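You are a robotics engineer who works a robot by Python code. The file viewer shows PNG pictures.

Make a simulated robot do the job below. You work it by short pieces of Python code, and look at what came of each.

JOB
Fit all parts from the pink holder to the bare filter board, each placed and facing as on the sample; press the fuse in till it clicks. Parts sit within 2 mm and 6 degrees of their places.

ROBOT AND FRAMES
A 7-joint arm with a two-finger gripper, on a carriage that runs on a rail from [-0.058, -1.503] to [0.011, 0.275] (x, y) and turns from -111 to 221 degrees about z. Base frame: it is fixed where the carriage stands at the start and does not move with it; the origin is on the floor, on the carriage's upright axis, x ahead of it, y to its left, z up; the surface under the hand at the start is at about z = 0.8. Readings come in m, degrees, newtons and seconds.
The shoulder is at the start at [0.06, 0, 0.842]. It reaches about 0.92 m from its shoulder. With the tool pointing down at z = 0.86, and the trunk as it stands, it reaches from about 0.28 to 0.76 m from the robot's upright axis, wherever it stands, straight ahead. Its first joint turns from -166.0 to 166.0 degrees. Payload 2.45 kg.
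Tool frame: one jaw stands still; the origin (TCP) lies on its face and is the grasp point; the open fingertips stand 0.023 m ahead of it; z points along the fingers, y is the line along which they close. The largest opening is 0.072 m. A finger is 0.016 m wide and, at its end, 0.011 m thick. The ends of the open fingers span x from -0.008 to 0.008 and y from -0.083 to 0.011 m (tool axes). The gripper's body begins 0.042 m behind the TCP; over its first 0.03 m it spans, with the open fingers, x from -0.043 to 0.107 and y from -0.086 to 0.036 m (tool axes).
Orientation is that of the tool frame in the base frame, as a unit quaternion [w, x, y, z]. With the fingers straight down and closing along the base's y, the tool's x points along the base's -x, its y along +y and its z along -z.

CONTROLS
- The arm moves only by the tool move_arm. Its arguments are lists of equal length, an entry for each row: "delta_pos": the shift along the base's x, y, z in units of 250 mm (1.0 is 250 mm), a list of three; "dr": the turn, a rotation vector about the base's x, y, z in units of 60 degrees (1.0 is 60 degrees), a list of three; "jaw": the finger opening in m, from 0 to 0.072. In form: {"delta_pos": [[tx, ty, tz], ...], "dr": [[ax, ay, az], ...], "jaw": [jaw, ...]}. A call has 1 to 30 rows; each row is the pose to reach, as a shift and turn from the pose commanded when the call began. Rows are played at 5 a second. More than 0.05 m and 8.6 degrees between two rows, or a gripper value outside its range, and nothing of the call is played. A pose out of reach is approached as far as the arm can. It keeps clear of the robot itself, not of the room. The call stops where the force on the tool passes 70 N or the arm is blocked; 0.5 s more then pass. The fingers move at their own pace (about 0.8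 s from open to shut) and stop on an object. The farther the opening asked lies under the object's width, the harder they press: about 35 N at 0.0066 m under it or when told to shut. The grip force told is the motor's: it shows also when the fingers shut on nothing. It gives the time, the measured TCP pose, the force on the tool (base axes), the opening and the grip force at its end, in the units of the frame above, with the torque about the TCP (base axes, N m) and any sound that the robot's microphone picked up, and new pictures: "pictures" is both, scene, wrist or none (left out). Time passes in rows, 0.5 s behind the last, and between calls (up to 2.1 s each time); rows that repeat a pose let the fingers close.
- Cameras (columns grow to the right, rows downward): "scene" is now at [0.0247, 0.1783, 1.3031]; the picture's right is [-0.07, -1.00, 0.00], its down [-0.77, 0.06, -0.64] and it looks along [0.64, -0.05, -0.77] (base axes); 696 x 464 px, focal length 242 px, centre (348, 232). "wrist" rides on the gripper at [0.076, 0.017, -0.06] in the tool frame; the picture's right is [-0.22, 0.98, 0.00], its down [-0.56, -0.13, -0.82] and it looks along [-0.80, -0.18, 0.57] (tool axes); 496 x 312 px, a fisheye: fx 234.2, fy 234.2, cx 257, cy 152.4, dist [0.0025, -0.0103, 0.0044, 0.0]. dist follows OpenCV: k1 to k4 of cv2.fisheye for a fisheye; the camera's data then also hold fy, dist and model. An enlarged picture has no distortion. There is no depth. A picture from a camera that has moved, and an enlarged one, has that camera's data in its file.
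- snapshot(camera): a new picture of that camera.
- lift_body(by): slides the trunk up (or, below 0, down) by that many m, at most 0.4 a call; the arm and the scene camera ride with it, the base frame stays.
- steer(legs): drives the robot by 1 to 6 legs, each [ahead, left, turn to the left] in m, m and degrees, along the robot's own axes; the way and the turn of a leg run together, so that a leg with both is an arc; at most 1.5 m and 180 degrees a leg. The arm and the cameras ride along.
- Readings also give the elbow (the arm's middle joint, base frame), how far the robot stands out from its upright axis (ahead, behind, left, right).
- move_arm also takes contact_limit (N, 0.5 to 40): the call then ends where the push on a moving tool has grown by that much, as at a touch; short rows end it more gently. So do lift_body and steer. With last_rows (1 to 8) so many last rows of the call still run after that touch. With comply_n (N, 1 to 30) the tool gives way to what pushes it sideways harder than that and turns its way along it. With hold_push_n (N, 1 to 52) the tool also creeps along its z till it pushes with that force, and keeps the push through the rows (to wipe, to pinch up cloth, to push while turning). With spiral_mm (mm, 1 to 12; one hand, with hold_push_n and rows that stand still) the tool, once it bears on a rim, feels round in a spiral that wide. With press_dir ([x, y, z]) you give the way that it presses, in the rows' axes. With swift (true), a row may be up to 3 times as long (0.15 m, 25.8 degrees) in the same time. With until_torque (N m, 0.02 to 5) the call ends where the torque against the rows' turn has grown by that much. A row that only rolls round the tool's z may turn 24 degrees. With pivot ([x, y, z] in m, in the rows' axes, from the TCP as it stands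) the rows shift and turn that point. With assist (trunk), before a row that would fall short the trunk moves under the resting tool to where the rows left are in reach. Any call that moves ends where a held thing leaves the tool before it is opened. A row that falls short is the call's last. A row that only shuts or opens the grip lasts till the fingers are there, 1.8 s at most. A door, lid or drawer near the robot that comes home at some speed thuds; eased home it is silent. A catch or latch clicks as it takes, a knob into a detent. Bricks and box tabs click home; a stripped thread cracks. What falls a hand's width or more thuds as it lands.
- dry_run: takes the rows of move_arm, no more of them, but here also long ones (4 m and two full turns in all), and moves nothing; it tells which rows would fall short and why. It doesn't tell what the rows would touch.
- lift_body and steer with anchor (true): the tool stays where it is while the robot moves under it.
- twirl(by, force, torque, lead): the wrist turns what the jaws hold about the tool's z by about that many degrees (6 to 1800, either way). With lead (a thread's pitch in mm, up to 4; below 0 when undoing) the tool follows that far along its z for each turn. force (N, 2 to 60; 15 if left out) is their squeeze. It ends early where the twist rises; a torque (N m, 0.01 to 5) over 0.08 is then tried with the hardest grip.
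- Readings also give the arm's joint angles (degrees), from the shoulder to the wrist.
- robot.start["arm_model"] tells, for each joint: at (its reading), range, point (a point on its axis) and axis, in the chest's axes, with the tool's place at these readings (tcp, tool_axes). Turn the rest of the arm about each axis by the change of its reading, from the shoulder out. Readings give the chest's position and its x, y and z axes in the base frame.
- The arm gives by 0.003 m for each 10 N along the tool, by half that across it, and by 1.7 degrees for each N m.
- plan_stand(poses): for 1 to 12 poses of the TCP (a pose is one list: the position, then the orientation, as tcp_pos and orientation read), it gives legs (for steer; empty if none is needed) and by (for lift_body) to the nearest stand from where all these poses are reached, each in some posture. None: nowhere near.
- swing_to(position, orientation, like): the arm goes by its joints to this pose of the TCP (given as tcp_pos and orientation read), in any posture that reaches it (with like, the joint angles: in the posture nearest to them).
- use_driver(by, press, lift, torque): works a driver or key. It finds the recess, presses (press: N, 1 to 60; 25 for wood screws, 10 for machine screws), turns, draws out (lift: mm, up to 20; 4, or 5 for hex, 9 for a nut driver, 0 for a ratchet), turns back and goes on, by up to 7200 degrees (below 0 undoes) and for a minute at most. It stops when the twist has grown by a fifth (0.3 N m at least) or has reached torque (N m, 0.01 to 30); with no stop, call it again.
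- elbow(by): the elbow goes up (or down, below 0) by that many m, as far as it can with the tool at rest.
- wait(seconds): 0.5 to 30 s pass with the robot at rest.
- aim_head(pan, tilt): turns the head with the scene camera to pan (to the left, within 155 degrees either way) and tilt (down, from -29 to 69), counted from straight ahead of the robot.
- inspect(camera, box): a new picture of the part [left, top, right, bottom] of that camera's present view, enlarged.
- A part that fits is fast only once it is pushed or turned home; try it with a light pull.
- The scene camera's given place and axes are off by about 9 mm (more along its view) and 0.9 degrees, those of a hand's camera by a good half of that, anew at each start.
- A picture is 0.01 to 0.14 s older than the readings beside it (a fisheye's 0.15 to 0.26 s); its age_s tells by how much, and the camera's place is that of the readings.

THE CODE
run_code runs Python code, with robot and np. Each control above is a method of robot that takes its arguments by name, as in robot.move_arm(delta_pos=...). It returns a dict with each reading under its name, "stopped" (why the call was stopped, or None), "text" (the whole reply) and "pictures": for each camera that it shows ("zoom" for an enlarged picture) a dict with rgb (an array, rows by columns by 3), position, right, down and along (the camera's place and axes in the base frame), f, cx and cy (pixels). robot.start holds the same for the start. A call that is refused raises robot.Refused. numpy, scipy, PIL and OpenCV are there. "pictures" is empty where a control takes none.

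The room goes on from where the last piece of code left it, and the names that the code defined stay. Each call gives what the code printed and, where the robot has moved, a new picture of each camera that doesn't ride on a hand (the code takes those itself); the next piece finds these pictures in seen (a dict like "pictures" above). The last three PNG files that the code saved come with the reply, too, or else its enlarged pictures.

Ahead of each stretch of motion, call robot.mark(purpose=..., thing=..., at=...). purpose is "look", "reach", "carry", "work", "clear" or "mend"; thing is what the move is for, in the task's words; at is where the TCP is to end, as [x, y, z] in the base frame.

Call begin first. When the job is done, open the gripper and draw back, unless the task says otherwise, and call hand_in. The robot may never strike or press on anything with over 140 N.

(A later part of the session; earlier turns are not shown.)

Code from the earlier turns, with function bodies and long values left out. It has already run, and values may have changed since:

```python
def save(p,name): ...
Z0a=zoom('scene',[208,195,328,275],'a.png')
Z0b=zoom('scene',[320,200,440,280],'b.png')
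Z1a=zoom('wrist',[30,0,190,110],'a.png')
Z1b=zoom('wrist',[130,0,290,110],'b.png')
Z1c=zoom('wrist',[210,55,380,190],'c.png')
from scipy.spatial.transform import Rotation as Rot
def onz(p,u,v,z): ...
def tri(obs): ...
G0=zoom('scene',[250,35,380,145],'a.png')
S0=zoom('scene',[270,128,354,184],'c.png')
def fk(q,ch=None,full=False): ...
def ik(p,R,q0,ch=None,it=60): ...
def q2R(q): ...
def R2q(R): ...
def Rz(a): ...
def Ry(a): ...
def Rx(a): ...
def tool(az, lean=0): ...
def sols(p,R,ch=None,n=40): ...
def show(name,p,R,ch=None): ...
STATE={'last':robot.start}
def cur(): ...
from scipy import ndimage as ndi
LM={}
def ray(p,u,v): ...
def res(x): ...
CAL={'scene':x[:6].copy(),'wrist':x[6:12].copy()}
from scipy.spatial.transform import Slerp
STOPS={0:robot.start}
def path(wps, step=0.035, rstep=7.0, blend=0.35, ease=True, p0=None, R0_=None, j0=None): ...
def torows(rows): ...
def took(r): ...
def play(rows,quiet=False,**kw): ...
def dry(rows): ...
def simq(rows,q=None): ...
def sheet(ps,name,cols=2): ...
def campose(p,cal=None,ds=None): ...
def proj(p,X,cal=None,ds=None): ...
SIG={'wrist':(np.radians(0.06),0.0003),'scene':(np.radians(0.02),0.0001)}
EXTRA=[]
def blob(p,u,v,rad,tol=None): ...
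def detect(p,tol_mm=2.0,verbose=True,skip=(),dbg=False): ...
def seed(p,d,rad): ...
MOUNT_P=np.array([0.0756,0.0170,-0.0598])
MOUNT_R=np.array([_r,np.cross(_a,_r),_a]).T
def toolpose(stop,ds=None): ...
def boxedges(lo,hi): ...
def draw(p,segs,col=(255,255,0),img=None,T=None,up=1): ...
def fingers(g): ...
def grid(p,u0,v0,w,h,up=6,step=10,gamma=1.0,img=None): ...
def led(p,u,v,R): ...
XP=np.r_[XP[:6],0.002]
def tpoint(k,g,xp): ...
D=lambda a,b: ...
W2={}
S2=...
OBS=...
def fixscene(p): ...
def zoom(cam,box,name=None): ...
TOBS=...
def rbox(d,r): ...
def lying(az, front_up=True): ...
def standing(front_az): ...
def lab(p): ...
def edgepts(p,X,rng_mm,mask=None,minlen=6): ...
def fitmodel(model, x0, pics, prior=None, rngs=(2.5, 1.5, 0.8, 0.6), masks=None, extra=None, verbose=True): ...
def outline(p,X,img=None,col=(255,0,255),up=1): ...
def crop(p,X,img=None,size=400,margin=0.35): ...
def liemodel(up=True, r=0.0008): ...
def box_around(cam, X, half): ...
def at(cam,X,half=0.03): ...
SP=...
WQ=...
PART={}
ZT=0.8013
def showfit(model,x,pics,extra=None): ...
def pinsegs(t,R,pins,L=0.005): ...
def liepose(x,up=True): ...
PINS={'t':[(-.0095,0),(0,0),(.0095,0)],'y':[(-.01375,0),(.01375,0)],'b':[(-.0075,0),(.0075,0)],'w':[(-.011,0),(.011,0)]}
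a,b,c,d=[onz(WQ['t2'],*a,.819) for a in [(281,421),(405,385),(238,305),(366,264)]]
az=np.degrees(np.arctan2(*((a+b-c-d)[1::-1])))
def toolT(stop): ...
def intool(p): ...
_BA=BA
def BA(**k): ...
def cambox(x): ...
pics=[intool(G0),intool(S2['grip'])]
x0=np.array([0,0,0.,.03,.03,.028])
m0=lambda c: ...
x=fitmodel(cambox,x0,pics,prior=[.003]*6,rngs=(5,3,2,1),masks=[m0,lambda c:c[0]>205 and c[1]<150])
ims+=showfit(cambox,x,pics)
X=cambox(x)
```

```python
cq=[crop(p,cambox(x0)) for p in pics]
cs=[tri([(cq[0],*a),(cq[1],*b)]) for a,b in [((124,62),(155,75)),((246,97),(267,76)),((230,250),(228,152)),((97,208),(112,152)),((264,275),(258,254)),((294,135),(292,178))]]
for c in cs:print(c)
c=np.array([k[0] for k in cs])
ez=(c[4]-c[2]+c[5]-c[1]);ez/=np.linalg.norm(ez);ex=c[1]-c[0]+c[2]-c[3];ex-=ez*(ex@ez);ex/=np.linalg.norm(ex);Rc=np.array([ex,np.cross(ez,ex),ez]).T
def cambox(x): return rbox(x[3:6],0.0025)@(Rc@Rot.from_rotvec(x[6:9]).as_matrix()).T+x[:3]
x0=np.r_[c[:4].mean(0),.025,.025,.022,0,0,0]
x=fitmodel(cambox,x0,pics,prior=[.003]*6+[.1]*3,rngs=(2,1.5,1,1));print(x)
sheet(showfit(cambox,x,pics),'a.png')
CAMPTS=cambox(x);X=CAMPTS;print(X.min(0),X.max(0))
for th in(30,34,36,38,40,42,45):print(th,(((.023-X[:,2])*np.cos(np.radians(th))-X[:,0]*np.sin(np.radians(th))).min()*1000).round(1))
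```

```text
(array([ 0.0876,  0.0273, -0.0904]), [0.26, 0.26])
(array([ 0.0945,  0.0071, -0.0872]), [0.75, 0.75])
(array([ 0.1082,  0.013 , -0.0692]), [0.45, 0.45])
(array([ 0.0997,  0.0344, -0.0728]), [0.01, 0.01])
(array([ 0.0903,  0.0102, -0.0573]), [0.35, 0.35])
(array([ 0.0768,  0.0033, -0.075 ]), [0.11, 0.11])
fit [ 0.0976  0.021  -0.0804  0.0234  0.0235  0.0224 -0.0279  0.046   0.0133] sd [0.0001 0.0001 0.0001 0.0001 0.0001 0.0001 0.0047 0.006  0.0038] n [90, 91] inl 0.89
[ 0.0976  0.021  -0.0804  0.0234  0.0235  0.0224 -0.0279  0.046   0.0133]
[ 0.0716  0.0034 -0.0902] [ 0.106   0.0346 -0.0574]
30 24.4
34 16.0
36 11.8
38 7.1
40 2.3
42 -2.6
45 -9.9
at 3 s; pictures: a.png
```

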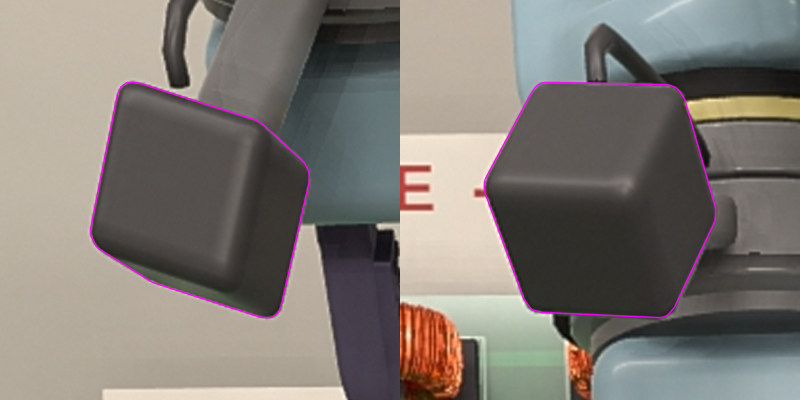

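```python
DIM={'t':(.0287,.0175,.0213),'y':(.032,.015,.025),'b':(.019,.012,.018),'w':(.028,.012,.025)}
def surf(lo,hi,d=0.002):
    g=[np.linspace(lo[i],hi[i],max(2,int(np.ceil((hi[i]-lo[i])/d))+1)) for i in range(3)]
    X=np.stack(np.meshgrid(*g,indexing='ij'),-1).reshape(-1,3);return X[((X==np.array(lo))|(X==np.array(hi))).any(1)]
FING=np.r_[surf([-.008,0,0.0],[.008,.011,.023]),surf([-.008,0,-.03],[.008,.0145,0.0]),surf([-.008,.003,-.045],[.008,.016,-.03],.004)]
BODY=surf([-.043,-.078,-.085],[.025,.03,-.042],.004)
_a=np.linspace(0,6.28,40);CYL=np.concatenate([np.c_[r*np.cos(_a),r*np.sin(_a),np.full(40,z)] for r,z in[(.044,-.075),(.044,-.09),(.045,-.11),(.045,-.13),(.05,-.15),(.06,-.18),(.06,-.21)]])
_c=CAMPTS.mean(0);CAMS=np.r_[surf([-.0125]*3,[.0125]*3,.003)@(Rc@Rot.from_rotvec(x[6:9]).as_matrix()).T+_c,np.linspace(_c,[.035,.008,-.095],8)]
def gripcloud(g): return {'fix':FING,'mov':FING*[1,-1,1]+[0,-g-.001,0],'body':BODY,'cam':CAMS,'wrist':CYL}
OB={} # name:(centre,R,half)
def addbox(n,c,R,size): OB[n]=(np.array(c,float),np.array(R),np.array(size)/2)
def addpart(n,t,R,d): addbox(n,t+R@[0,0,d[2]/2],R,d)
addbox('table',[.55,0,ZT-.05],np.eye(3),[.55,3,.1])
ZB=LM['w1'][2];ZH=LM['h0'][2]
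hc=[onz(Z0b,102,85,ZH),onz(Z0b,104,361,ZH),onz(Z1a,146,216,ZH),onz(Z1a,320,407,ZH)];print('holder',hc)
bc=[onz(Z0a,*a,ZB+.003) for a in[(122,108),(651,97),(27,353),(149,107),(623,99),(63,353)]]+[onz(Z0a,300,355,ZB)];print('board',bc)
print('clips',[tri([(SP['clips'],*a),(W2['clips'],*b)]) for a,b in[((241,186),(301,292)),((215,262),(307,229)),((436,181),(162,310)),((411,257),(166,250)),((190,231),(328,257)),((467,224),(130,285))]])
print('sample',[tri([(S0,*a),(Z1c,*b)]) for a,b in[((56,431),(390,116)),((649,423),(41,170)),((46,50),(396,338))]])
print('mat',onz(WQ['t2'],198,207,ZT+.002),onz(Z1a,357,486,ZT+.002),'cable',onz(Z1a,38,378,ZT+.005),onz(Z1a,150,388,ZT+.005),onz(Z1a,250,478,ZT+.005))
print('edge',onz(WQ['t2'],250,113,ZT),'back',onz(Z0a,0,0,ZT),onz(S2['grip'],470,241,ZT))
print('chA',[onz(SP['chA'],*a,ZT+.009) for a in[(217,236),(401,306),(459,234)]],'relay',[onz(SP['relay'],*a,ZT+.03) for a in[(296,125),(438,127),(442,170),(301,168)]])
print('chB',[onz(WQ['chB'],*a,ZT+.009) for a in[(322,148),(403,388),(290,428)]],'ec',tri([(SP['ec'],372,149),(WQ['ec'],203,224)]))
```

```text
holder [array([0.497 , 0.1704, 0.8132]), array([0.3374, 0.1766, 0.8132]), array([ 0.3273, -0.0813,  0.8132]), array([ 0.4861, -0.0853,  0.8132])]
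board [array([0.4958, 0.4628, 0.8382]), array([0.487 , 0.2175, 0.8382]), array([0.3585, 0.4675, 0.8382]), array([0.4956, 0.4504, 0.8382]), array([0.4865, 0.2306, 0.8382]), array([0.3575, 0.4531, 0.8382]), array([0.3523, 0.3592, 0.8352])]
clips [(array([0.3882, 0.427 , 0.8442]), [0.02, 0.02]), (array([0.3739, 0.4275, 0.8444]), [0.0, 0.0]), (array([0.387 , 0.3977, 0.8446]), [0.1, 0.1]), (array([0.3729, 0.3986, 0.8442]), [0.01, 0.01]), (array([0.3811, 0.4333, 0.8429]), [0.01, 0.01]), (array([0.3797, 0.3921, 0.8429]), [0.0, 0.0])]
sample [(array([0.6256, 0.3498, 0.8441]), [0.48, 0.48]), (array([0.6191, 0.1312, 0.8419]), [0.07, 0.07]), (array([0.7301, 0.3453, 0.9355]), [0.11, 0.11])]
mat [ 0.2856 -0.1448  0.8033] [ 0.621  -0.1605  0.8033] cable [ 0.3833 -0.3964  0.8063] [ 0.4213 -0.2798  0.8063] [ 0.5619 -0.3234  0.8063]
edge [ 0.2711 -0.1297  0.8013] back [0.6199 0.5698 0.8013] [0.8467 0.0117 0.8013]
chA [array([0.551 , 0.1637, 0.8103]), array([0.5301, 0.1308, 0.8103]), array([0.5486, 0.1184, 0.8103])] relay [array([0.644 , 0.0351, 0.8313]), array([0.6416, 0.0068, 0.8313]), array([0.6279, 0.0084, 0.8313]), array([0.6302, 0.0362, 0.8313])]
chB [array([ 0.2862, -0.0052,  0.8103]), array([ 0.3248, -0.0013,  0.8103]), array([ 0.3273, -0.0236,  0.8103])] ec (array([0.3385, 0.2386, 0.8438]), [0.1, 0.1])
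at 3 s; pictures: none, as the robot has not moved
```

```python
BX=(LM['in2']-LM['out2']);BX/=np.linalg.norm(BX);BAZ=np.degrees(np.arctan2(-BX[0],BX[1]));print('board yaw',BAZ)
RB=Rz(BAZ)
addbox('holder',[.412,.045,ZT+.006],Rz(-2.2),[.161,.258,.012])
addbox('board',[.4225,.342,ZB-.017],RB,[.139,.248,.034])
addbox('railL',[.427,.459,ZB-.014],RB,[.139,.014,.036]);addbox('railR',[.418,.2265,ZB-.014],RB,[.139,.014,.036])
addbox('clipL',[.381,.429,ZB+.005],RB,[.018,.011,.010]);addbox('clipR',[.380,.396,ZB+.005],RB,[.018,.011,.010])
Rs=Rz(-2)@Ry(-41.3)
addbox('card',np.array([.622,.24,.843])+Rs@[.085,0,-.01],Rs,[.21,.26,.02]);addbox('sampleparts',np.array([.622,.24,.843])+Rs@[.08,0,.013],Rs,[.125,.215,.026]);addbox('sampletall',np.array([.622,.24,.843])+Rs@[.113,0,.022],Rs,[.03,.18,.044])
addbox('stand',[.69,.24,ZT+.005],Rz(-2),[.17,.24,.01])
addbox('wall',[.90,0,1.2],Rz(-2),[.1,3,1])
addbox('mat',[.445,-.5,ZT+.001],Rz(-2.6),[.34,.69,.002])
addbox('cable',[.50,-.45,ZT+.005],Rz(-2.6),[.25,.36,.008])
addbox('tester',[.72,-.45,ZT+.05],Rz(-2.6),[.2,.36,.1])
addbox('chA',[.55,.141,ZT+.023],Rz(-33),[.023,.04,.046]);addbox('chB',[.3065,-.014,ZT+.023],Rz(96),[.023,.04,.046])
addbox('relay',[.636,.0215,ZT+.015],Rz(-5),[.014,.029,.03]);addbox('ec',[.3385,.2386,ZT+.0215],np.eye(3),[.022,.022,.043])
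addbox('fuse',[.326,.176,ZT+.005],np.eye(3),[.011,.039,.0105])
addbox('blacktray',[.37,.61,ZT+.015],np.eye(3),[.14,.16,.03]);addbox('greentray',[.53,.65,ZT+.01],np.eye(3),[.12,.14,.02])
PART['b2']=fitmodel(liemodel(),[.476,-.118,197,ZT,.0188,.0118,.0178],[Z1a],prior=[.005,.005,15,.0001,.0001,.0001,.0001],rngs=(4,3,2))
PART['t2'][3]=ZT;PART['t2'][1]+=.0
UP={'t1':False}
POSE={k:liepose(np.r_[v[:4],DIM[k[0]]],UP.get(k,True)) for k,v in PART.items()}
for k in PART:addpart(k,*POSE[k],DIM[k[0]])
def clear(p,R,g,skip=(),show=True,held=None,thr=0.02):
    out=[];cl=gripcloud(g)
    if held is not None:cl['held']=held
    for gn,X in cl.items():
        Xw=X@R.T+p
        for n,(c,Ro,h) in OB.items():
            if n in skip:continue
            q=np.abs((Xw-c)@Ro)-h;d=(np.linalg.norm(np.maximum(q,0),axis=1)+np.minimum(q.max(1),0)).min()
            if d<thr:out.append((round(d*1000,1),gn,n))
    out.sort()
    if show:print('  '+'; '.join('%s/%s %.1f'%(g_,n,d) for d,g_,n in out[:9]))
    return out
def clearrows(rows,skip=(),held=None,g=None):
    best={};prev=(STATE['cmd_p'],STATE['cmd_R'],STATE['jaw'])
    for k,r in enumerate(rows):
        sl=Slerp([0,1],Rot.from_matrix([prev[1],r[1]]))
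        for a in(.5,1):
            for d,gn,n in clear(prev[0]*(1-a)+a*r[0],sl(a).as_matrix(),(prev[2]*(1-a)+a*r[2]) if g is None else g,skip,False,held):
                if d<best.get((gn,n),(99,))[0]:best[(gn,n)]=(d,k)
        prev=r
    print('  path: '+'; '.join('%s/%s %.1f@%d'%(*k,*v) for k,v in sorted(best.items(),key=lambda kv:kv[1])[:10]))
def leangrasp(kind,front_up,opt,beta,h0,t0,gap=0.0):
    # tool pose in the part's frame
    W,T,H=DIM[kind];Z=np.array([0,0,1.]);U=np.array([0,-1. if front_up else 1.,0]);b=np.radians(beta)
    z=-(Z*np.sin(b)+U*np.cos(b));x=(-Z*np.cos(b)+U*np.sin(b))*(1 if opt=='B' else -1);y=np.cross(z,x)
    return Z*h0+U*(t0-T/2)-0.023*z+y*(W/2+gap),np.array([x,y,z]).T
def comp(A,B): return A[0]+A[1]@B[0],A[1]@B[1]
def inv(A): return -A[1].T@A[0],A[1].T
def slot(pads,front):
    return np.mean([LM[k] for k in pads],0),standing(BAZ+front)
SLOT=lambda:{'IN':slot(['in1','in2','in3'],90),'OUT':slot(['out1','out2','out3'],-90),'yA':slot(['yA1','yA2'],180),'yB':slot(['yB1','yB2'],-90),'w':slot(['w1','w2'],180),'bA':slot(['bA1','bA2'],-90),'bB':slot(['bB1','bB2'],-90)}
def trial(k,sl,opt,beta,h0,t0,extra_skip=()):
    G=leangrasp(k[0],UP.get(k,True),opt,beta,h0,t0);W=DIM[k[0]][0]
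    a=comp(POSE[k],G);b=comp(SLOT()[sl],G);print(k,sl,opt,beta,a[0],b[0])
    clear(*a,W+.005,(k,)+extra_skip);clear(*b,W+.004,(k,)+extra_skip);show('  pick',*a);show('  place',*b)
trial('t1','IN','B',50,.0095,.011);trial('t1','OUT','B',50,.0095,.011)
trial('t2','OUT','B',50,.0095,.009);trial('t2','OUT','A',33,.012,.008)
trial('y1','yA','B',52,.011,.008);trial('y1','yA','A',35,.012,.007)
trial('y2','yA','B',52,.011,.008);trial('y2','yA','A',35,.012,.007)
trial('w','w','B',52,.011,.008);trial('b2','bA','B',52,.008,.008)
```

```text
board yaw -2.196575283134125
fit [  0.478   -0.1187 198.1361   0.8013   0.0188   0.0117   0.0178] sd [0.0001 0.0002 0.9867 0.0001 0.0001 0.0001 0.0001] n [71] inl 1.0
t1 IN B 50 [0.3365 0.1003 0.8271] [0.4125 0.4224 0.8623]
  mov/holder 0.3; fix/holder 0.8; fix/table 4.9; mov/table 4.9; body/holder 7.9; body/table 19.9
  fix/board 4.4; mov/board 4.4; cam/board 9.8; fix/clipL 11.8; fix/railL 14.1; mov/railL 14.1
  pick + [-17  26  -5 120 -19 101 -25] - [ -15   26   -3  120 -137 -100 -142]
  place + [ -39   24    3  109   51   36 -105] - [ -39   24    3  109 -110  -36   93]
t1 OUT B 50 [0.3365 0.1003 0.8271] [0.4352 0.2638 0.8623]
  mov/holder 0.3; fix/holder 0.8; fix/table 4.9; mov/table 4.9; body/holder 7.9; body/table 19.9
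  fix/board 4.4; mov/board 4.4; cam/board 9.8; fix/railR 14.6; mov/railR 14.6
  pick + [-13  26   0 120 -20 100 -23] - [  19   33   43  120 -150  -97 -122]
  place + [-40  33   8  93 -62 106 116] - [ -65   36  -30   93 -164  -97  -17]
t2 OUT B 50 [ 0.3333 -0.0934  0.8251] [0.4052 0.2328 0.8623]
  fix/holder 1.7; fix/table 2.9; mov/table 2.9; body/holder 5.8; mov/w 6.9; mov/mat 9.2; body/mat 15.8; fix/w 17.4; body/table 17.8
  fix/board 4.4; mov/board 4.4; fix/railR 6.0; mov/railR 6.0
  pick + [ 11  26   0 121 -42  99 -39] - [  10   26   -1  121 -162  -99 -159]
  place + [ -18   13    1  129   51   49 -132] - [ -21   13   -3  129 -103  -50   73]
t2 OUT A 33 [ 0.3331 -0.1222  0.8286] [0.4338 0.2282 0.8597]
  mov/holder -1.2; fix/table 3.6; mov/table 3.6; fix/w 10.2; cam/b2 13.6; fix/mat 15.7
  fix/board 5.3; mov/board 5.3; fix/railR 6.7; mov/railR 6.7
  pick + [ 15  18  -2 125 -35  81 142] - [  -4   20  -26  125 -164  -79    0]
  place + [-12  19   0 129  64  65  21] - [ -11   19    1  129  -81  -65 -124]
y1 yA B 52 [0.5311 0.0747 0.8235] [0.4116 0.4075 0.8643]
  wrist/sampleparts -12.3; wrist/card -10.0; wrist/sampletall -7.5; body/relay -1.4; body/card -0.2; fix/table 1.7; mov/table 1.7; body/chA 4.9; fix/holder 12.0
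  fix/board 6.1; mov/board 6.1
  pick + [ -9  48   5  76 -62 137 -57] - [ -18   48  -11   76 -132 -136 -143]
  place + [-60  25  -1 106 -66  49  88] - [-56  25   5 106 138 -51 -64]
y1 yA A 35 [0.539  0.0434 0.8272] [0.4067 0.3757 0.8604]
  body/chA -0.1; fix/table 2.4; mov/table 2.4; mov/holder 8.9; cam/relay 14.0; mov/chA 15.6; cam/table 19.1; wrist/sampleparts 19.9
  fix/board 5.4; mov/board 5.4; body/railL 12.1; mov/clipL 15.2; body/board 15.5; mov/clipR 19.4
  pick + [ -8  40  -1  84 -42 109 134] - [  -9   40   -2   84 -152 -109   23]
  place + [-63  24   0 118 -99  56 -63] - [-64  24  -1 118 111 -56 147]
y2 yA B 52 [ 0.5821 -0.0002  0.8234] [0.4116 0.4075 0.8643]
  body/relay -6.6; fix/table 1.6; mov/table 1.6; body/table 14.0; fix/relay 14.7; wrist/card 15.8; wrist/relay 16.8
  fix/board 6.1; mov/board 6.1
  pick + [ -3  55  -2  61 -72 154 -75] - [  -3   55   -1   61 -122 -154 -123]
  place + [-56  25   5 106 -69  51  89] - [-58  25   3 106 138 -50 -65]
y2 yA A 35 [ 0.5842 -0.0324  0.827 ] [0.4067 0.3757 0.8604]
  fix/table 2.3; mov/table 2.3; body/relay 16.9; cam/table 19.0
  fix/board 5.4; mov/board 5.4; body/railL 12.1; mov/clipL 15.2; body/board 15.5; mov/clipR 19.4
  pick + [  1  47   0  71 -47 119 129] - [  -5   47  -11   71 -141 -118   24]
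  place + [-63  24   0 118 -99  56 -63] - [-70  24 -10 118 111 -52 145]
w w B 52 [ 0.3731 -0.1383  0.8235] [0.3626 0.3674 0.8643]
  mov/t2 -0.4; fix/table 1.7; mov/table 1.7; body/mat 12.1; body/table 14.1; fix/mat 15.6; mov/mat 17.1
  fix/board 6.1; mov/board 6.1; fix/clipR 12.7
  pick + [ 43  25   0 123  15  88   0] - [  44   25    1  123 -114  -87 -129]
  place + [-59  19   5 118 -72  50  97] - [-65  19  -3 118 136 -48 -59]
b2 bA B 52 [ 0.4561 -0.1359  0.8235] [0.3664 0.2912 0.8613]
  fix/table 1.7; mov/table 1.7; body/holder 2.1; body/w 6.9; mov/holder 8.6; body/mat 12.1; fix/mat 12.3; body/table 14.1
  fix/board 3.1; mov/board 3.1
  pick + [ 31  17  -4 140  95  50  15] - [  32   17   -4  140  -60  -49 -139]
  place + [ -38   12   -8  130   56   42 -124] - [ -30   11    1  130 -104  -40   78]
at 3 s; pictures: none, as the robot has not moved
```

```python
trial('t1','IN','B',51,.0078,.012)
G=leangrasp('t',False,'B',51,.0078,.012,0.003);p,R=comp(POSE['t1'],G)
pre=p-0.022*R[:,2]+[0,0,.014]
rows=path([(pre+[.008,.008,.03],R,0.037),(pre,R,0.037,0.02)])
clearrows(rows);print(simq(rows)[[0,-1]].round(0));dry(rows)
def settle():
    r=robot.wait(seconds=0.5);took(r);zoom('wrist',[200,100,300,200]);return r
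robot.mark(purpose='reach',thing='terminal block',at=p.round(4).tolist())
r=play(rows);settle()
def survey(groups,half=0.045,tol=2.0):
    out=[]
    for X in groups:
        p=at('wrist',X,half)
        if p is not None:OBS.extend(detect(p,tol));out.append(p)
    return out
t=survey([LM['h25'],LM['h22'],LM['bB1'],LM['h27']],0.035)
A=at('wrist',OB['t1'][0],0.026);B=at('scene',cur()[0],0.07)
sheet(t+[A],'a.png',3);save(B,'b.png')
print(toolpose(STATE['stop'],{})[0]-STATE['cmd_p'])
```

```text
t1 IN B 51 [0.335  0.1004 0.8278] [0.4125 0.4217 0.8608]
  mov/holder 2.1; fix/holder 2.5; fix/table 5.8; mov/table 5.8; body/holder 7.5; body/table 19.5
  fix/board 2.8; mov/board 2.8; cam/board 10.6; fix/clipL 11.8; fix/railL 13.5; mov/railL 13.5
  pick + [-10  26   4 120 -21 101 -22] - [ -20   27   -8  120 -135 -102 -144]
  place + [ -42   24   -1  109   51   37 -105] - [ -43   24   -2  109 -110  -37   94]
  path: fix/t1 18.5@6; mov/t1 19.3@6
[[-17.  22.   5.  90. -42. 144. -35.   0.]
 [-16.  25.  -3. 115. -24. 110. -28.   0.]]
7 rows: every row is in reach
clock: 4.5
tcp_pos: [0.3518, 0.1014, 0.8553]
orientation: [-0.43, 0.011, 0.903, 0.006]
contact_force: [1.1, -0.6, 0.2]
ft_torque: [-0.03, 0.01, 0.01]
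grip_width: 0.0368
grasp_force: 0.1
joint angles: [-14.6, 25.0, -2.4, 114.9, -24.1, 109.9, -27.5]
elbow: [0.2613, 0.0513, 1.1948]
joints allow a turn about the tool's z of: [300.0, -220.0]
trunk travel left (down, up): [-0.325, 0.265]
robot x, y, heading: [0.0015, 0.0024, -0.1]
stands out: [0.556, 0.228, 0.49, 1.718]
chest position: [0.001, -0.0002, 0.8432]
chest axes: [[1.0, 0.0, -0.0001], [0.0, 1.0, 0.0], [0.0001, 0.0, 1.0]]
head pan, tilt: [-4.2, 50.2]
stop 3 err mm [-0.3803 -1.5532 -0.3467] deg [ 0.077  -0.0742 -0.0946]
3 found; mean [-3.34  1.17] sd [1.2  0.25]
2 found; mean [-6.91  0.75] sd [0.23 0.34]
[ 0.0004 -0.0026  0.0004]
at 5 s; pictures: scene, a.png, b.png
```

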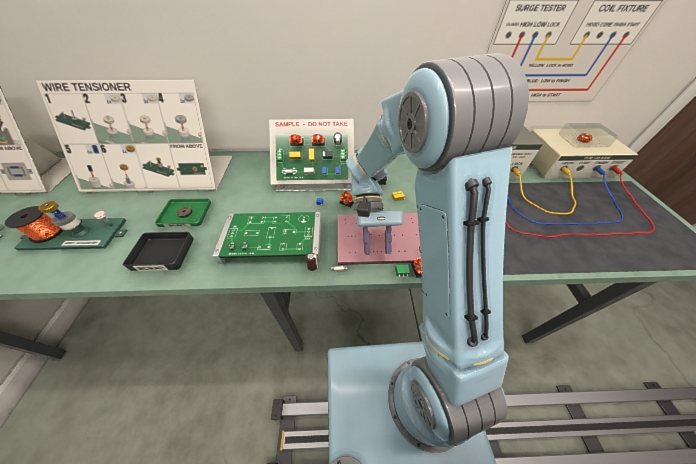

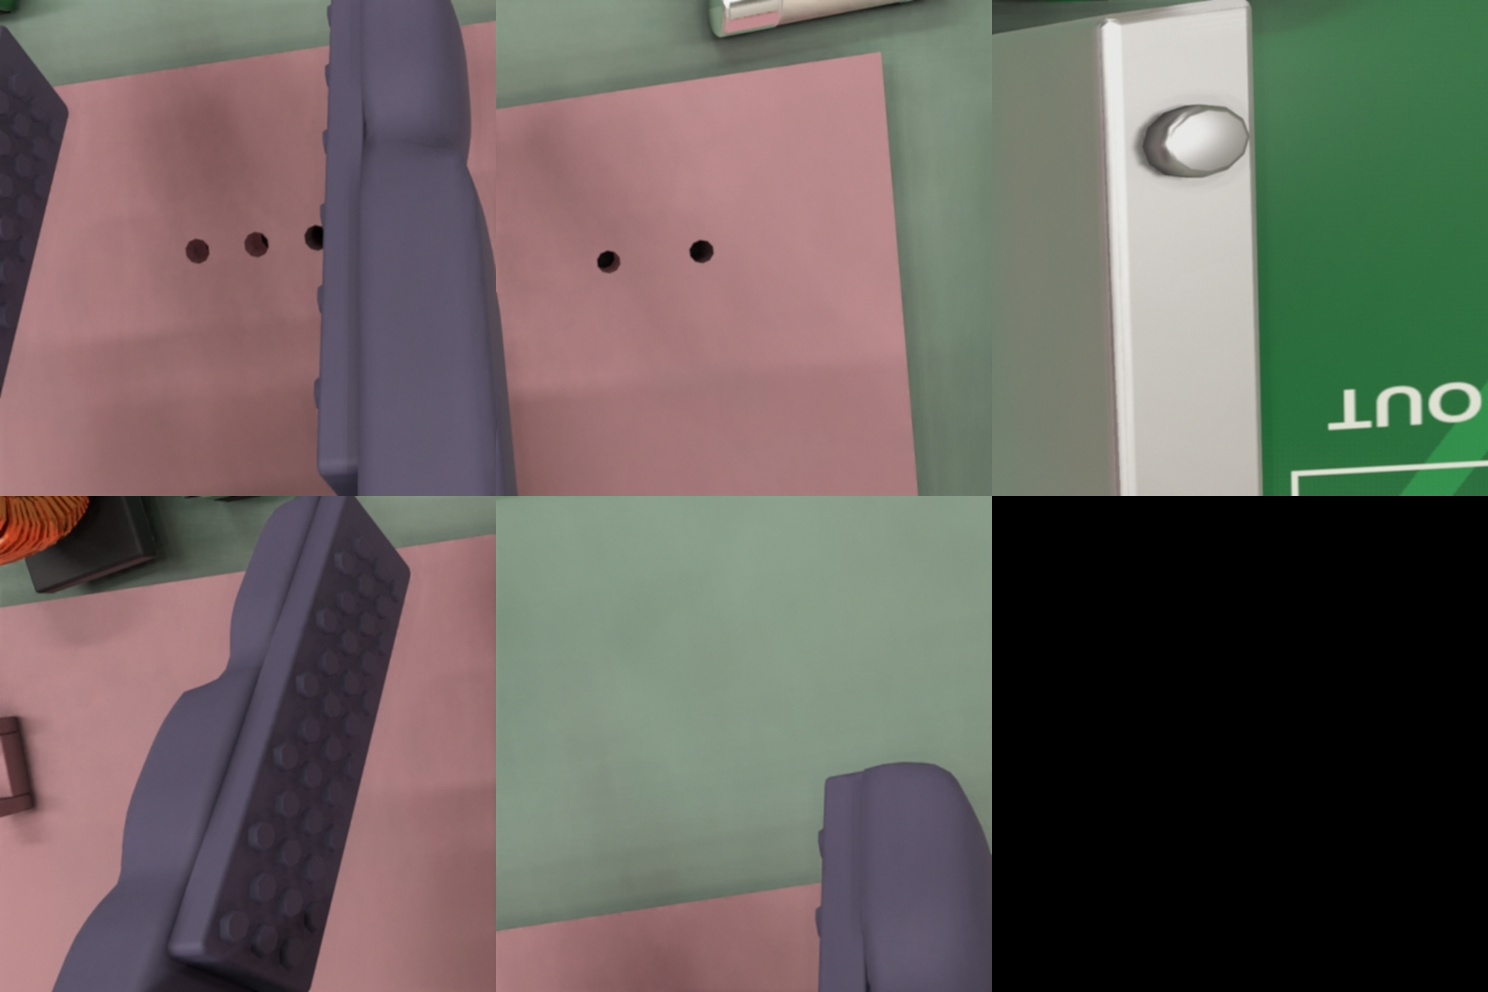

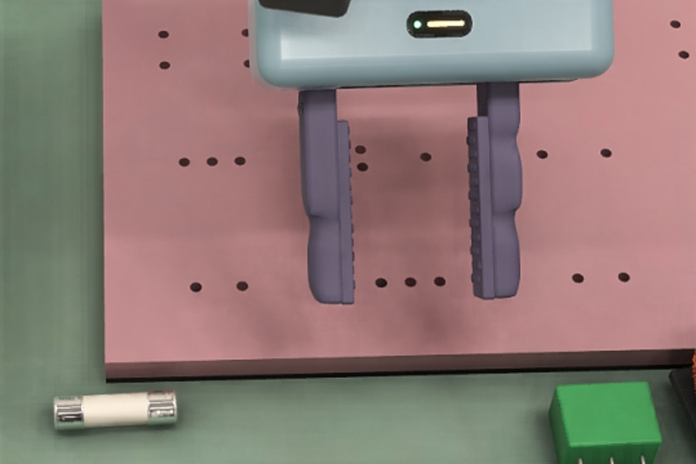

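```python
print(STATE['last']['text'])
a=zoom('scene',[370,245,430,285]);b=zoom('scene',[305,160,425,240]);c=zoom('scene',[208,195,328,275])
w=robot.snapshot(camera='wrist')['pictures']['wrist']
d=at('wrist',[.318,.022,.81],0.04)
sheet([a,b,c,d],'a.png');save(w,'b.png')
print(onz(a,380,250,.81))
```

```text
clock: 5.0
tcp_pos: [0.3518, 0.1015, 0.8557]
orientation: [-0.429, 0.01, 0.903, 0.006]
contact_force: [-0.1, 0.1, -0.2]
mean force: [-0.05, -0.31, 0.18]
ft_torque: [0.0, -0.03, 0.0]
grip_width: 0.0368
grasp_force: 0.1
joint angles: [-14.6, 25.0, -2.4, 114.9, -24.1, 110.0, -27.4]
elbow: [0.2613, 0.0513, 1.1948]
trunk travel left (down, up): [-0.325, 0.265]
robot x, y, heading: [0.0015, 0.0024, -0.1]
stands out: [0.556, 0.228, 0.49, 1.718]
chest position: [0.001, -0.0002, 0.8432]
chest axes: [[1.0, 0.0, 0.0], [0.0, 1.0, 0.0], [0.0, 0.0, 1.0]]
head pan, tilt: [-4.2, 50.2]
[0.3167 0.0215 0.81  ]
at 5 s; pictures: a.png, b.png
```

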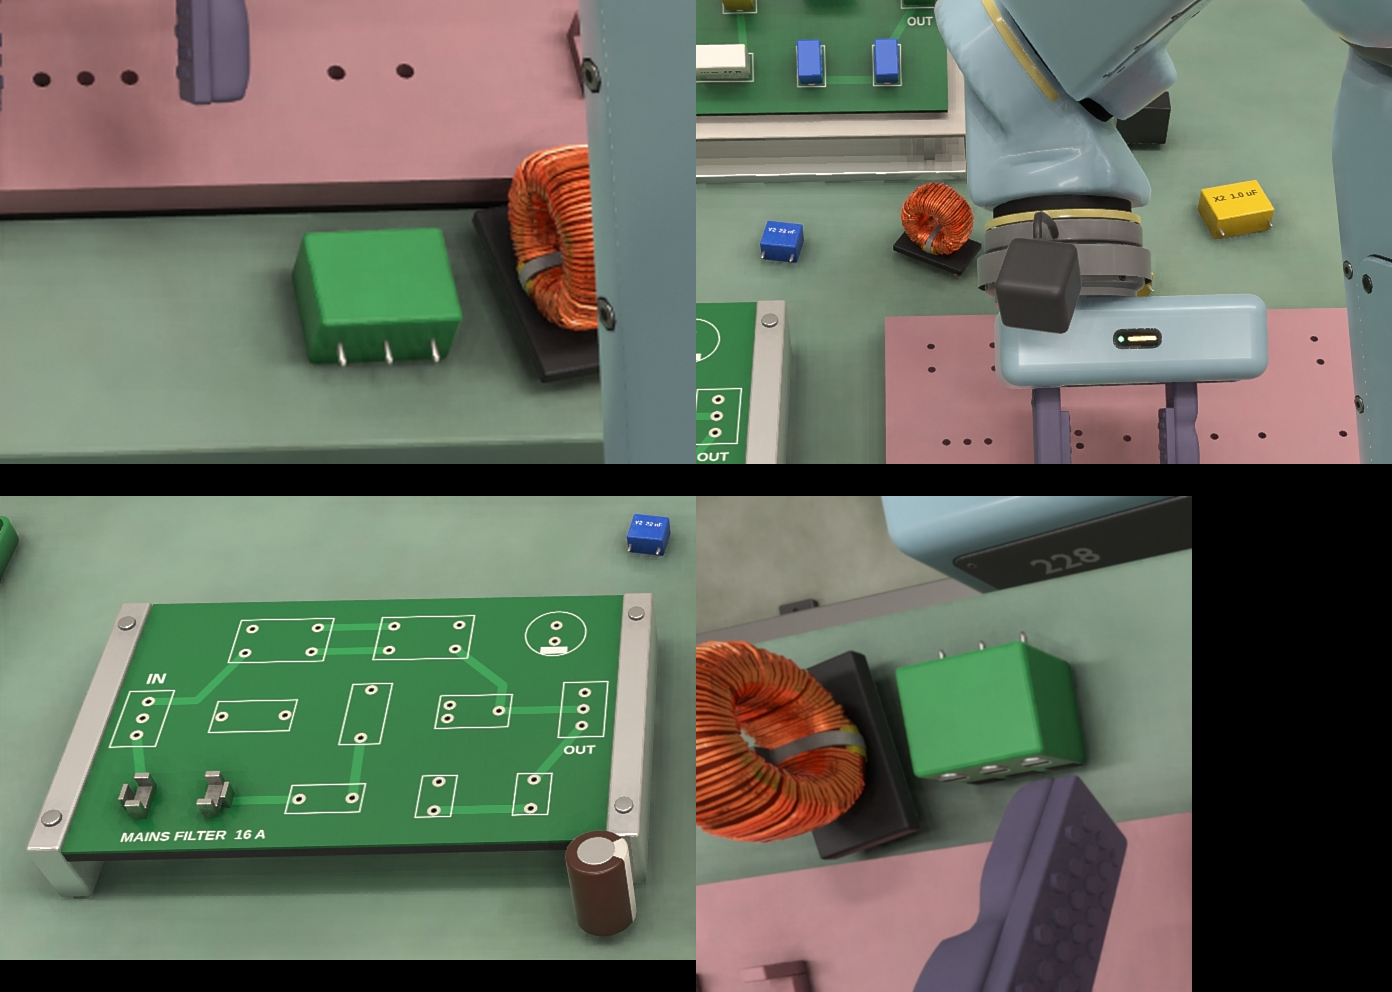

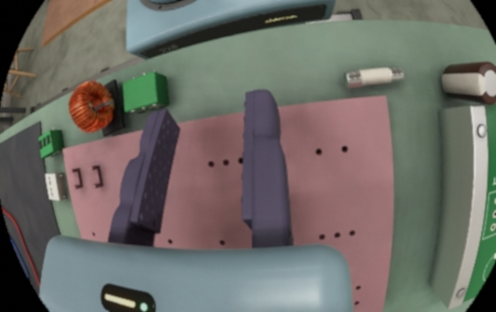

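```python
t=survey([LM['h13'],LM['h16'],LM['h19']],0.03)
def addled():
    tt,R=toolpose(STATE['stop']);X=tt+R@XP[3:6];p=at('scene',X,0.02);u,v=proj(p,X)
    q=p['rgb'].astype(float);m=(q[...,1]>150)&(q[...,1]>q[...,0]+8)&(q[...,1]>q[...,2]-5)
    lb,nn=ndi.label(m);c=[(np.hypot(cx+.5-u,cy+.5-v),cx+.5,cy+.5) for i in range(1,nn+1) if 15<(lb==i).sum()<900 for cy,cx in[ndi.center_of_mass(lb==i)]]
    if c and min(c)[0]<30:
        d,uu,vv=min(c);TOBS.append((p,'led',uu,vv,1.2));print('led off px',uu-u,vv-v,'px/mm',p['f']/np.linalg.norm(X-p['position'])/1000)
    else:print('no led')
    return p
L=addled()
def tcpprior(cal,ds,x):
    r=[]
    for (c,s_) in ds:
        if c=='wrist':
            tt,R=toolpose(s_,ds);r.append((tt-STOPS[s_]['tcp_pos'])/0.0005)
    return np.concatenate(r)
EXTRA[:]=[tcpprior];SIG['wrist']=(np.radians(0.07),0.0005)
n=BA()
for s_ in(0,2,3):print(s_,'true-camread',(toolpose(s_)[0]-toolpose(s_,{})[0])*1000,'true-tcpread',(toolpose(s_)[0]-STOPS[s_]['tcp_pos'])*1000)
CB=[Z0b,WQ['chB'],at('wrist',[.3065,-.014,.822],0.033),Z1a]
sheet([crop(p,rbox((.04,.023,.045),.001)@Rz(6).T+[.3065,-.014,ZT],size=500,margin=.1) for p in CB],'a.png')
```

```text
3 found; mean [-7.19 -1.93] sd [0.48 0.15]
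1 found; mean [-3.44 -2.11] sd [0. 0.]
1 found; mean [-1.56 -0.97] sd [0. 0.]
led off px -4.9078240880803605 -4.548723879910028 px/mm 7.164485546259244
scene [  0.15   0.18  -0.36   0.82   3.13 -11.36] [0.03 0.06 0.07 0.97 0.52 0.9 ]
wrist [-0.37  0.35  0.26  2.22 -2.6   7.38] [0.06 0.06 0.08 0.73 0.36 0.36]
zb,zh [0.8338 0.8118] [0.0005 0.0005] xy sd [0.0005 0.0008] XP [  0.12   7.8   22.76  23.08 -19.17 -59.23   1.51]
median res 0.17 outliers 1 of 196 prior chi2 24.2 tool res [ 0.6 -0.3  0.1  0.2  0.1  0.2  0.9  0.1  0.4  0.3  0.3 -0.7  0.2 -0.4 -0.5  0.6  0.1 -0.2 -0.1 -0.1 -0.1 -0.  -0.1  0.4  0.7 -0.5 -0.8  0.6  0.6  0.5  0.6
 -1.3  0.5]
('wrist', 0) [ 0.    0.   -0.02 -0.47  0.25  0.31]
('wrist', 2) [ 0.01 -0.05  0.05  0.02 -0.09 -0.36]
('wrist', 4) [ 0.03  0.04 -0.04 -0.4   0.42 -0.06]
0 true-camread [-0.4773  0.2335  0.3096] true-tcpread [ 0.3284 -0.2588 -0.3854]
2 true-camread [ 0.1232 -0.0538 -0.3552] true-tcpread [0.2826 0.3138 0.2601]
Traceback (most recent call last):
  File "code31", line 20, in <module>
    for s_ in(0,2,3):print(s_,'true-camread',(toolpose(s_)[0]-toolpose(s_,{})[0])*1000,'true-tcpread',(toolpose(s_)[0]-STOPS[s_]['tcp_pos'])*1000)
                                              ~~~~~~~~^^^^
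  File "code14", line 7, in toolpose
    p=WP[stop];z={'wrist':np.zeros(6)}
      ~~^^^^^^
KeyError: 3
at 5 s; pictures: 093_zoom.png, 094_zoom.png, 095_zoom.png
```

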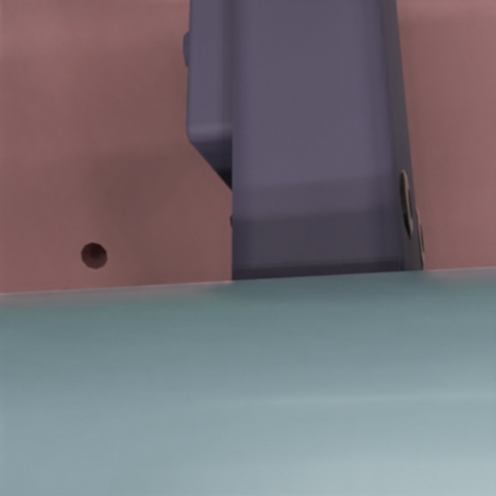

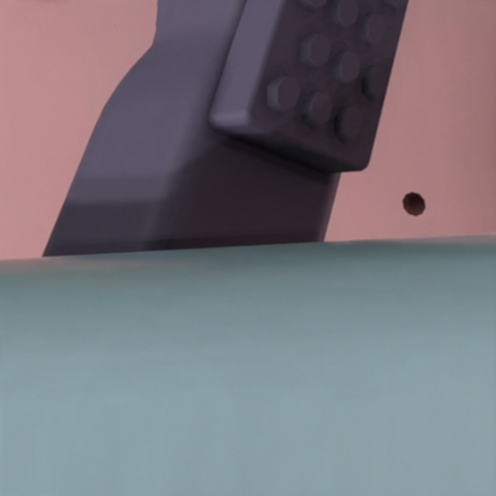

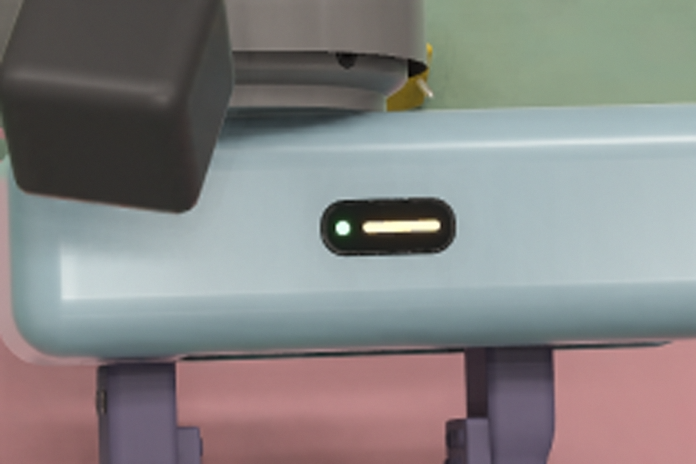

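```python
def rebase():
    global ZB,ZH,ZT
    dz=LM['w1'][2]-ZB;ZB=LM['w1'][2];ZH=LM['h0'][2];ZT=ZH-0.012
    for k,(c,R,h) in OB.items():OB[k]=(c+[0,0,dz],R,h)
rebase();print(ZT,ZB)
CB=[Z0b,WQ['chB'],at('wrist',[.3065,-.014,.822],0.036),Z1a]
CBq=[crop(p,rbox((.04,.023,.045),.001)@Rz(6).T+[.3065,-.014,ZT],size=500,margin=.05) for p in CB]
sheet([grid(q,0,0,500,500,1,50,.7) for q in CBq],'a.png')
CA=[SP['chA'],Z1b]
CAq=[crop(p,rbox((.04,.023,.045),.001)@Rz(57).T+[.55,.141,ZT],size=500,margin=.05) for p in CA]
sheet([grid(q,0,0,500,500,1,50,.7) for q in CAq],'b.png')
```

```text
0.7997645854053472 0.8338480807549824
at 5 s; pictures: a.png, b.png
```

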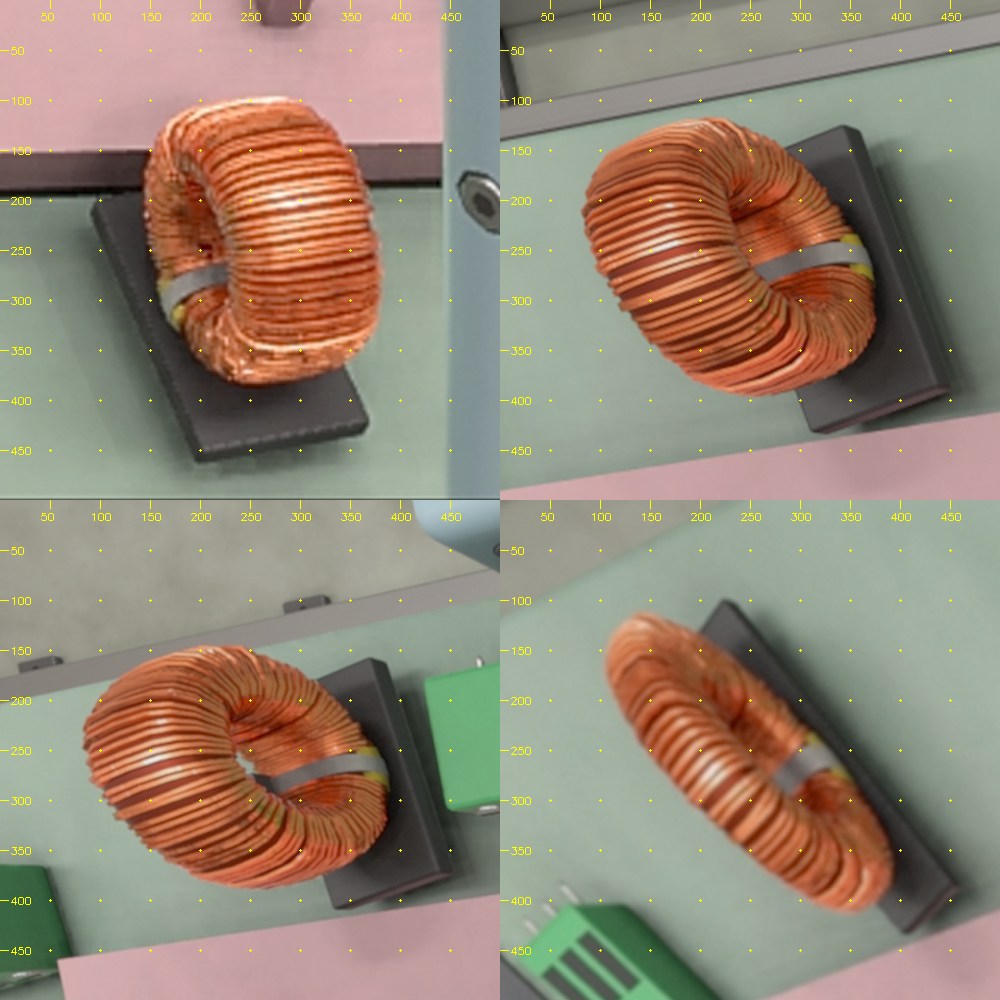

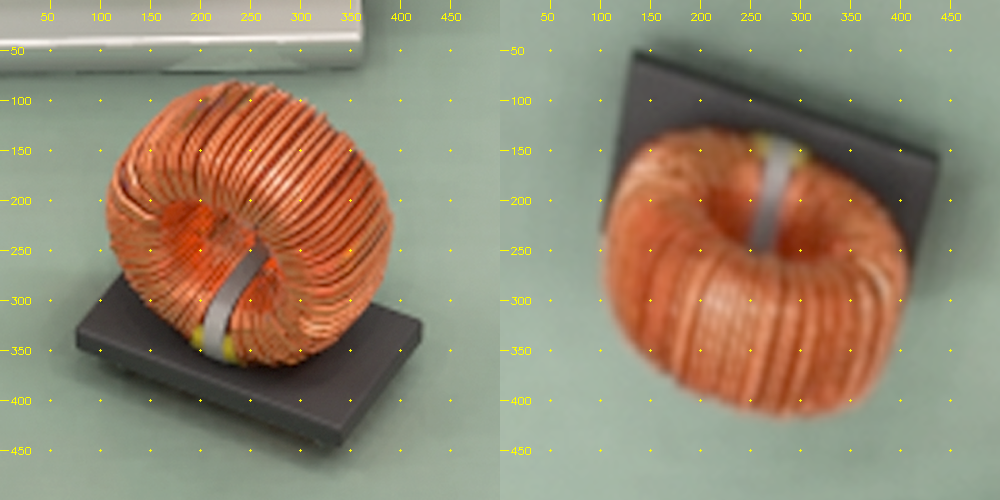

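```python
def ring(Dm,Tk,r,zc):
    a=np.linspace(0,2*np.pi,36,endpoint=False);out=[]
    for sy in(-1,1):
        for b in np.linspace(0,np.pi/2,5):
            rr=Dm/2-r+r*np.cos(b);out.append(np.c_[rr*np.cos(a),np.full(36,sy*(Tk/2-r+r*np.sin(b))),zc+rr*np.sin(a)])
    return np.concatenate(out)
def orange(p):
    q=p['rgb'].astype(float);m=(q[...,0]>1.45*q[...,2])&(q[...,0]>1.4*q[...,1])&(q[...,0]>60)
    m=ndi.binary_dilation(ndi.binary_closing(m,iterations=3),iterations=5);return lambda c:m[int(c[1]),int(c[0])]
basem=lambda x: rbox(x[4:7],0.0005)@Rz(x[2]).T+[x[0],x[1],x[3]]
print(tri([(CBq[0],198,450),(CBq[1],345,127),(CBq[2],372,159)]),tri([(CBq[0],92,205),(CBq[1],436,381),(CBq[2],436,370)]),tri([(CBq[1],311,430),(CBq[2],333,406)]))
pics=CB[:3]
xb=fitmodel(basem,[.3055,-.0145,6,ZT+.005,.039,.023,.004],pics,prior=[.003,.003,5,.001,.002,.002,.001],rngs=(1.5,1,.6,.6),masks=[orange(p) for p in pics])
ringm=lambda x: ring(*x[:3],x[3])@Rz(xb[2]).T+[xb[0]+x[4],xb[1]+x[5],xb[3]]
xr=fitmodel(ringm,[.036,.021,.006,.022,0,0],pics,prior=[.003,.003,.003,.003,.001,.001],rngs=(2.5,1.5,1,1))
ims=[outline(q,ringm(xr),outline(q,basem(xb)),(0,255,255)) for q in CBq[:3]]
xa=fitmodel(basem,[.551,.141,57,*xb[3:]],CA,prior=[.003,.003,5,.0003,.0002,.0002,.0002],rngs=(2.5,1.5,1,.6),masks=[orange(p) for p in CA])
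ims+=[outline(q,ring(*xr[:4])@Rz(xa[2]).T+[xa[0],xa[1],xa[3]],outline(q,basem(xa)),(0,255,255)) for q in CAq]
sheet(ims,'a.png',3)
T1=[a,d]
x=fitmodel(liemodel(False),[.304,.0225,-1,ZT,.0285,.0174,.0212],T1,prior=[.004,.004,5,.0001,.0003,.0003,.0003]);PART['t1']=x
sheet(showfit(liemodel(False),x,T1,pinsegs(*liepose(x,False),PINS['t'])),'b.png')
```

```text
(array([ 0.2853, -0.006 ,  0.8083]), [0.21, 0.2, 0.08]) (array([ 0.3236, -0.0012,  0.8088]), [0.5, 0.09, 0.47]) (array([ 0.3266, -0.0251,  0.808 ]), [0.14, 0.14])
fit [ 0.3061 -0.0156  7.0528  0.8043  0.0398  0.0237  0.0044] sd [0.     0.0001 0.1233 0.0001 0.0001 0.0001 0.0001] n [65, 41, 63] inl 0.94
fit [ 0.0364  0.0193  0.0055  0.0215 -0.0002 -0.0001] sd [0.     0.0002 0.0002 0.0001 0.     0.0001] n [45, 116, 124] inl 0.58
fit [ 0.5534  0.1413 57.6382  0.8002  0.0388  0.0237  0.0064] sd [0.0002 0.     0.1275 0.0002 0.0001 0.0001 0.0001] n [68, 54] inl 0.84
fit [ 0.3035  0.0241 -1.7026  0.7998  0.0286  0.0171  0.0246] sd [0.0001 0.     0.1542 0.0001 0.0001 0.0001 0.0001] n [77, 40] inl 0.9
at 5 s; pictures: a.png, b.png
```

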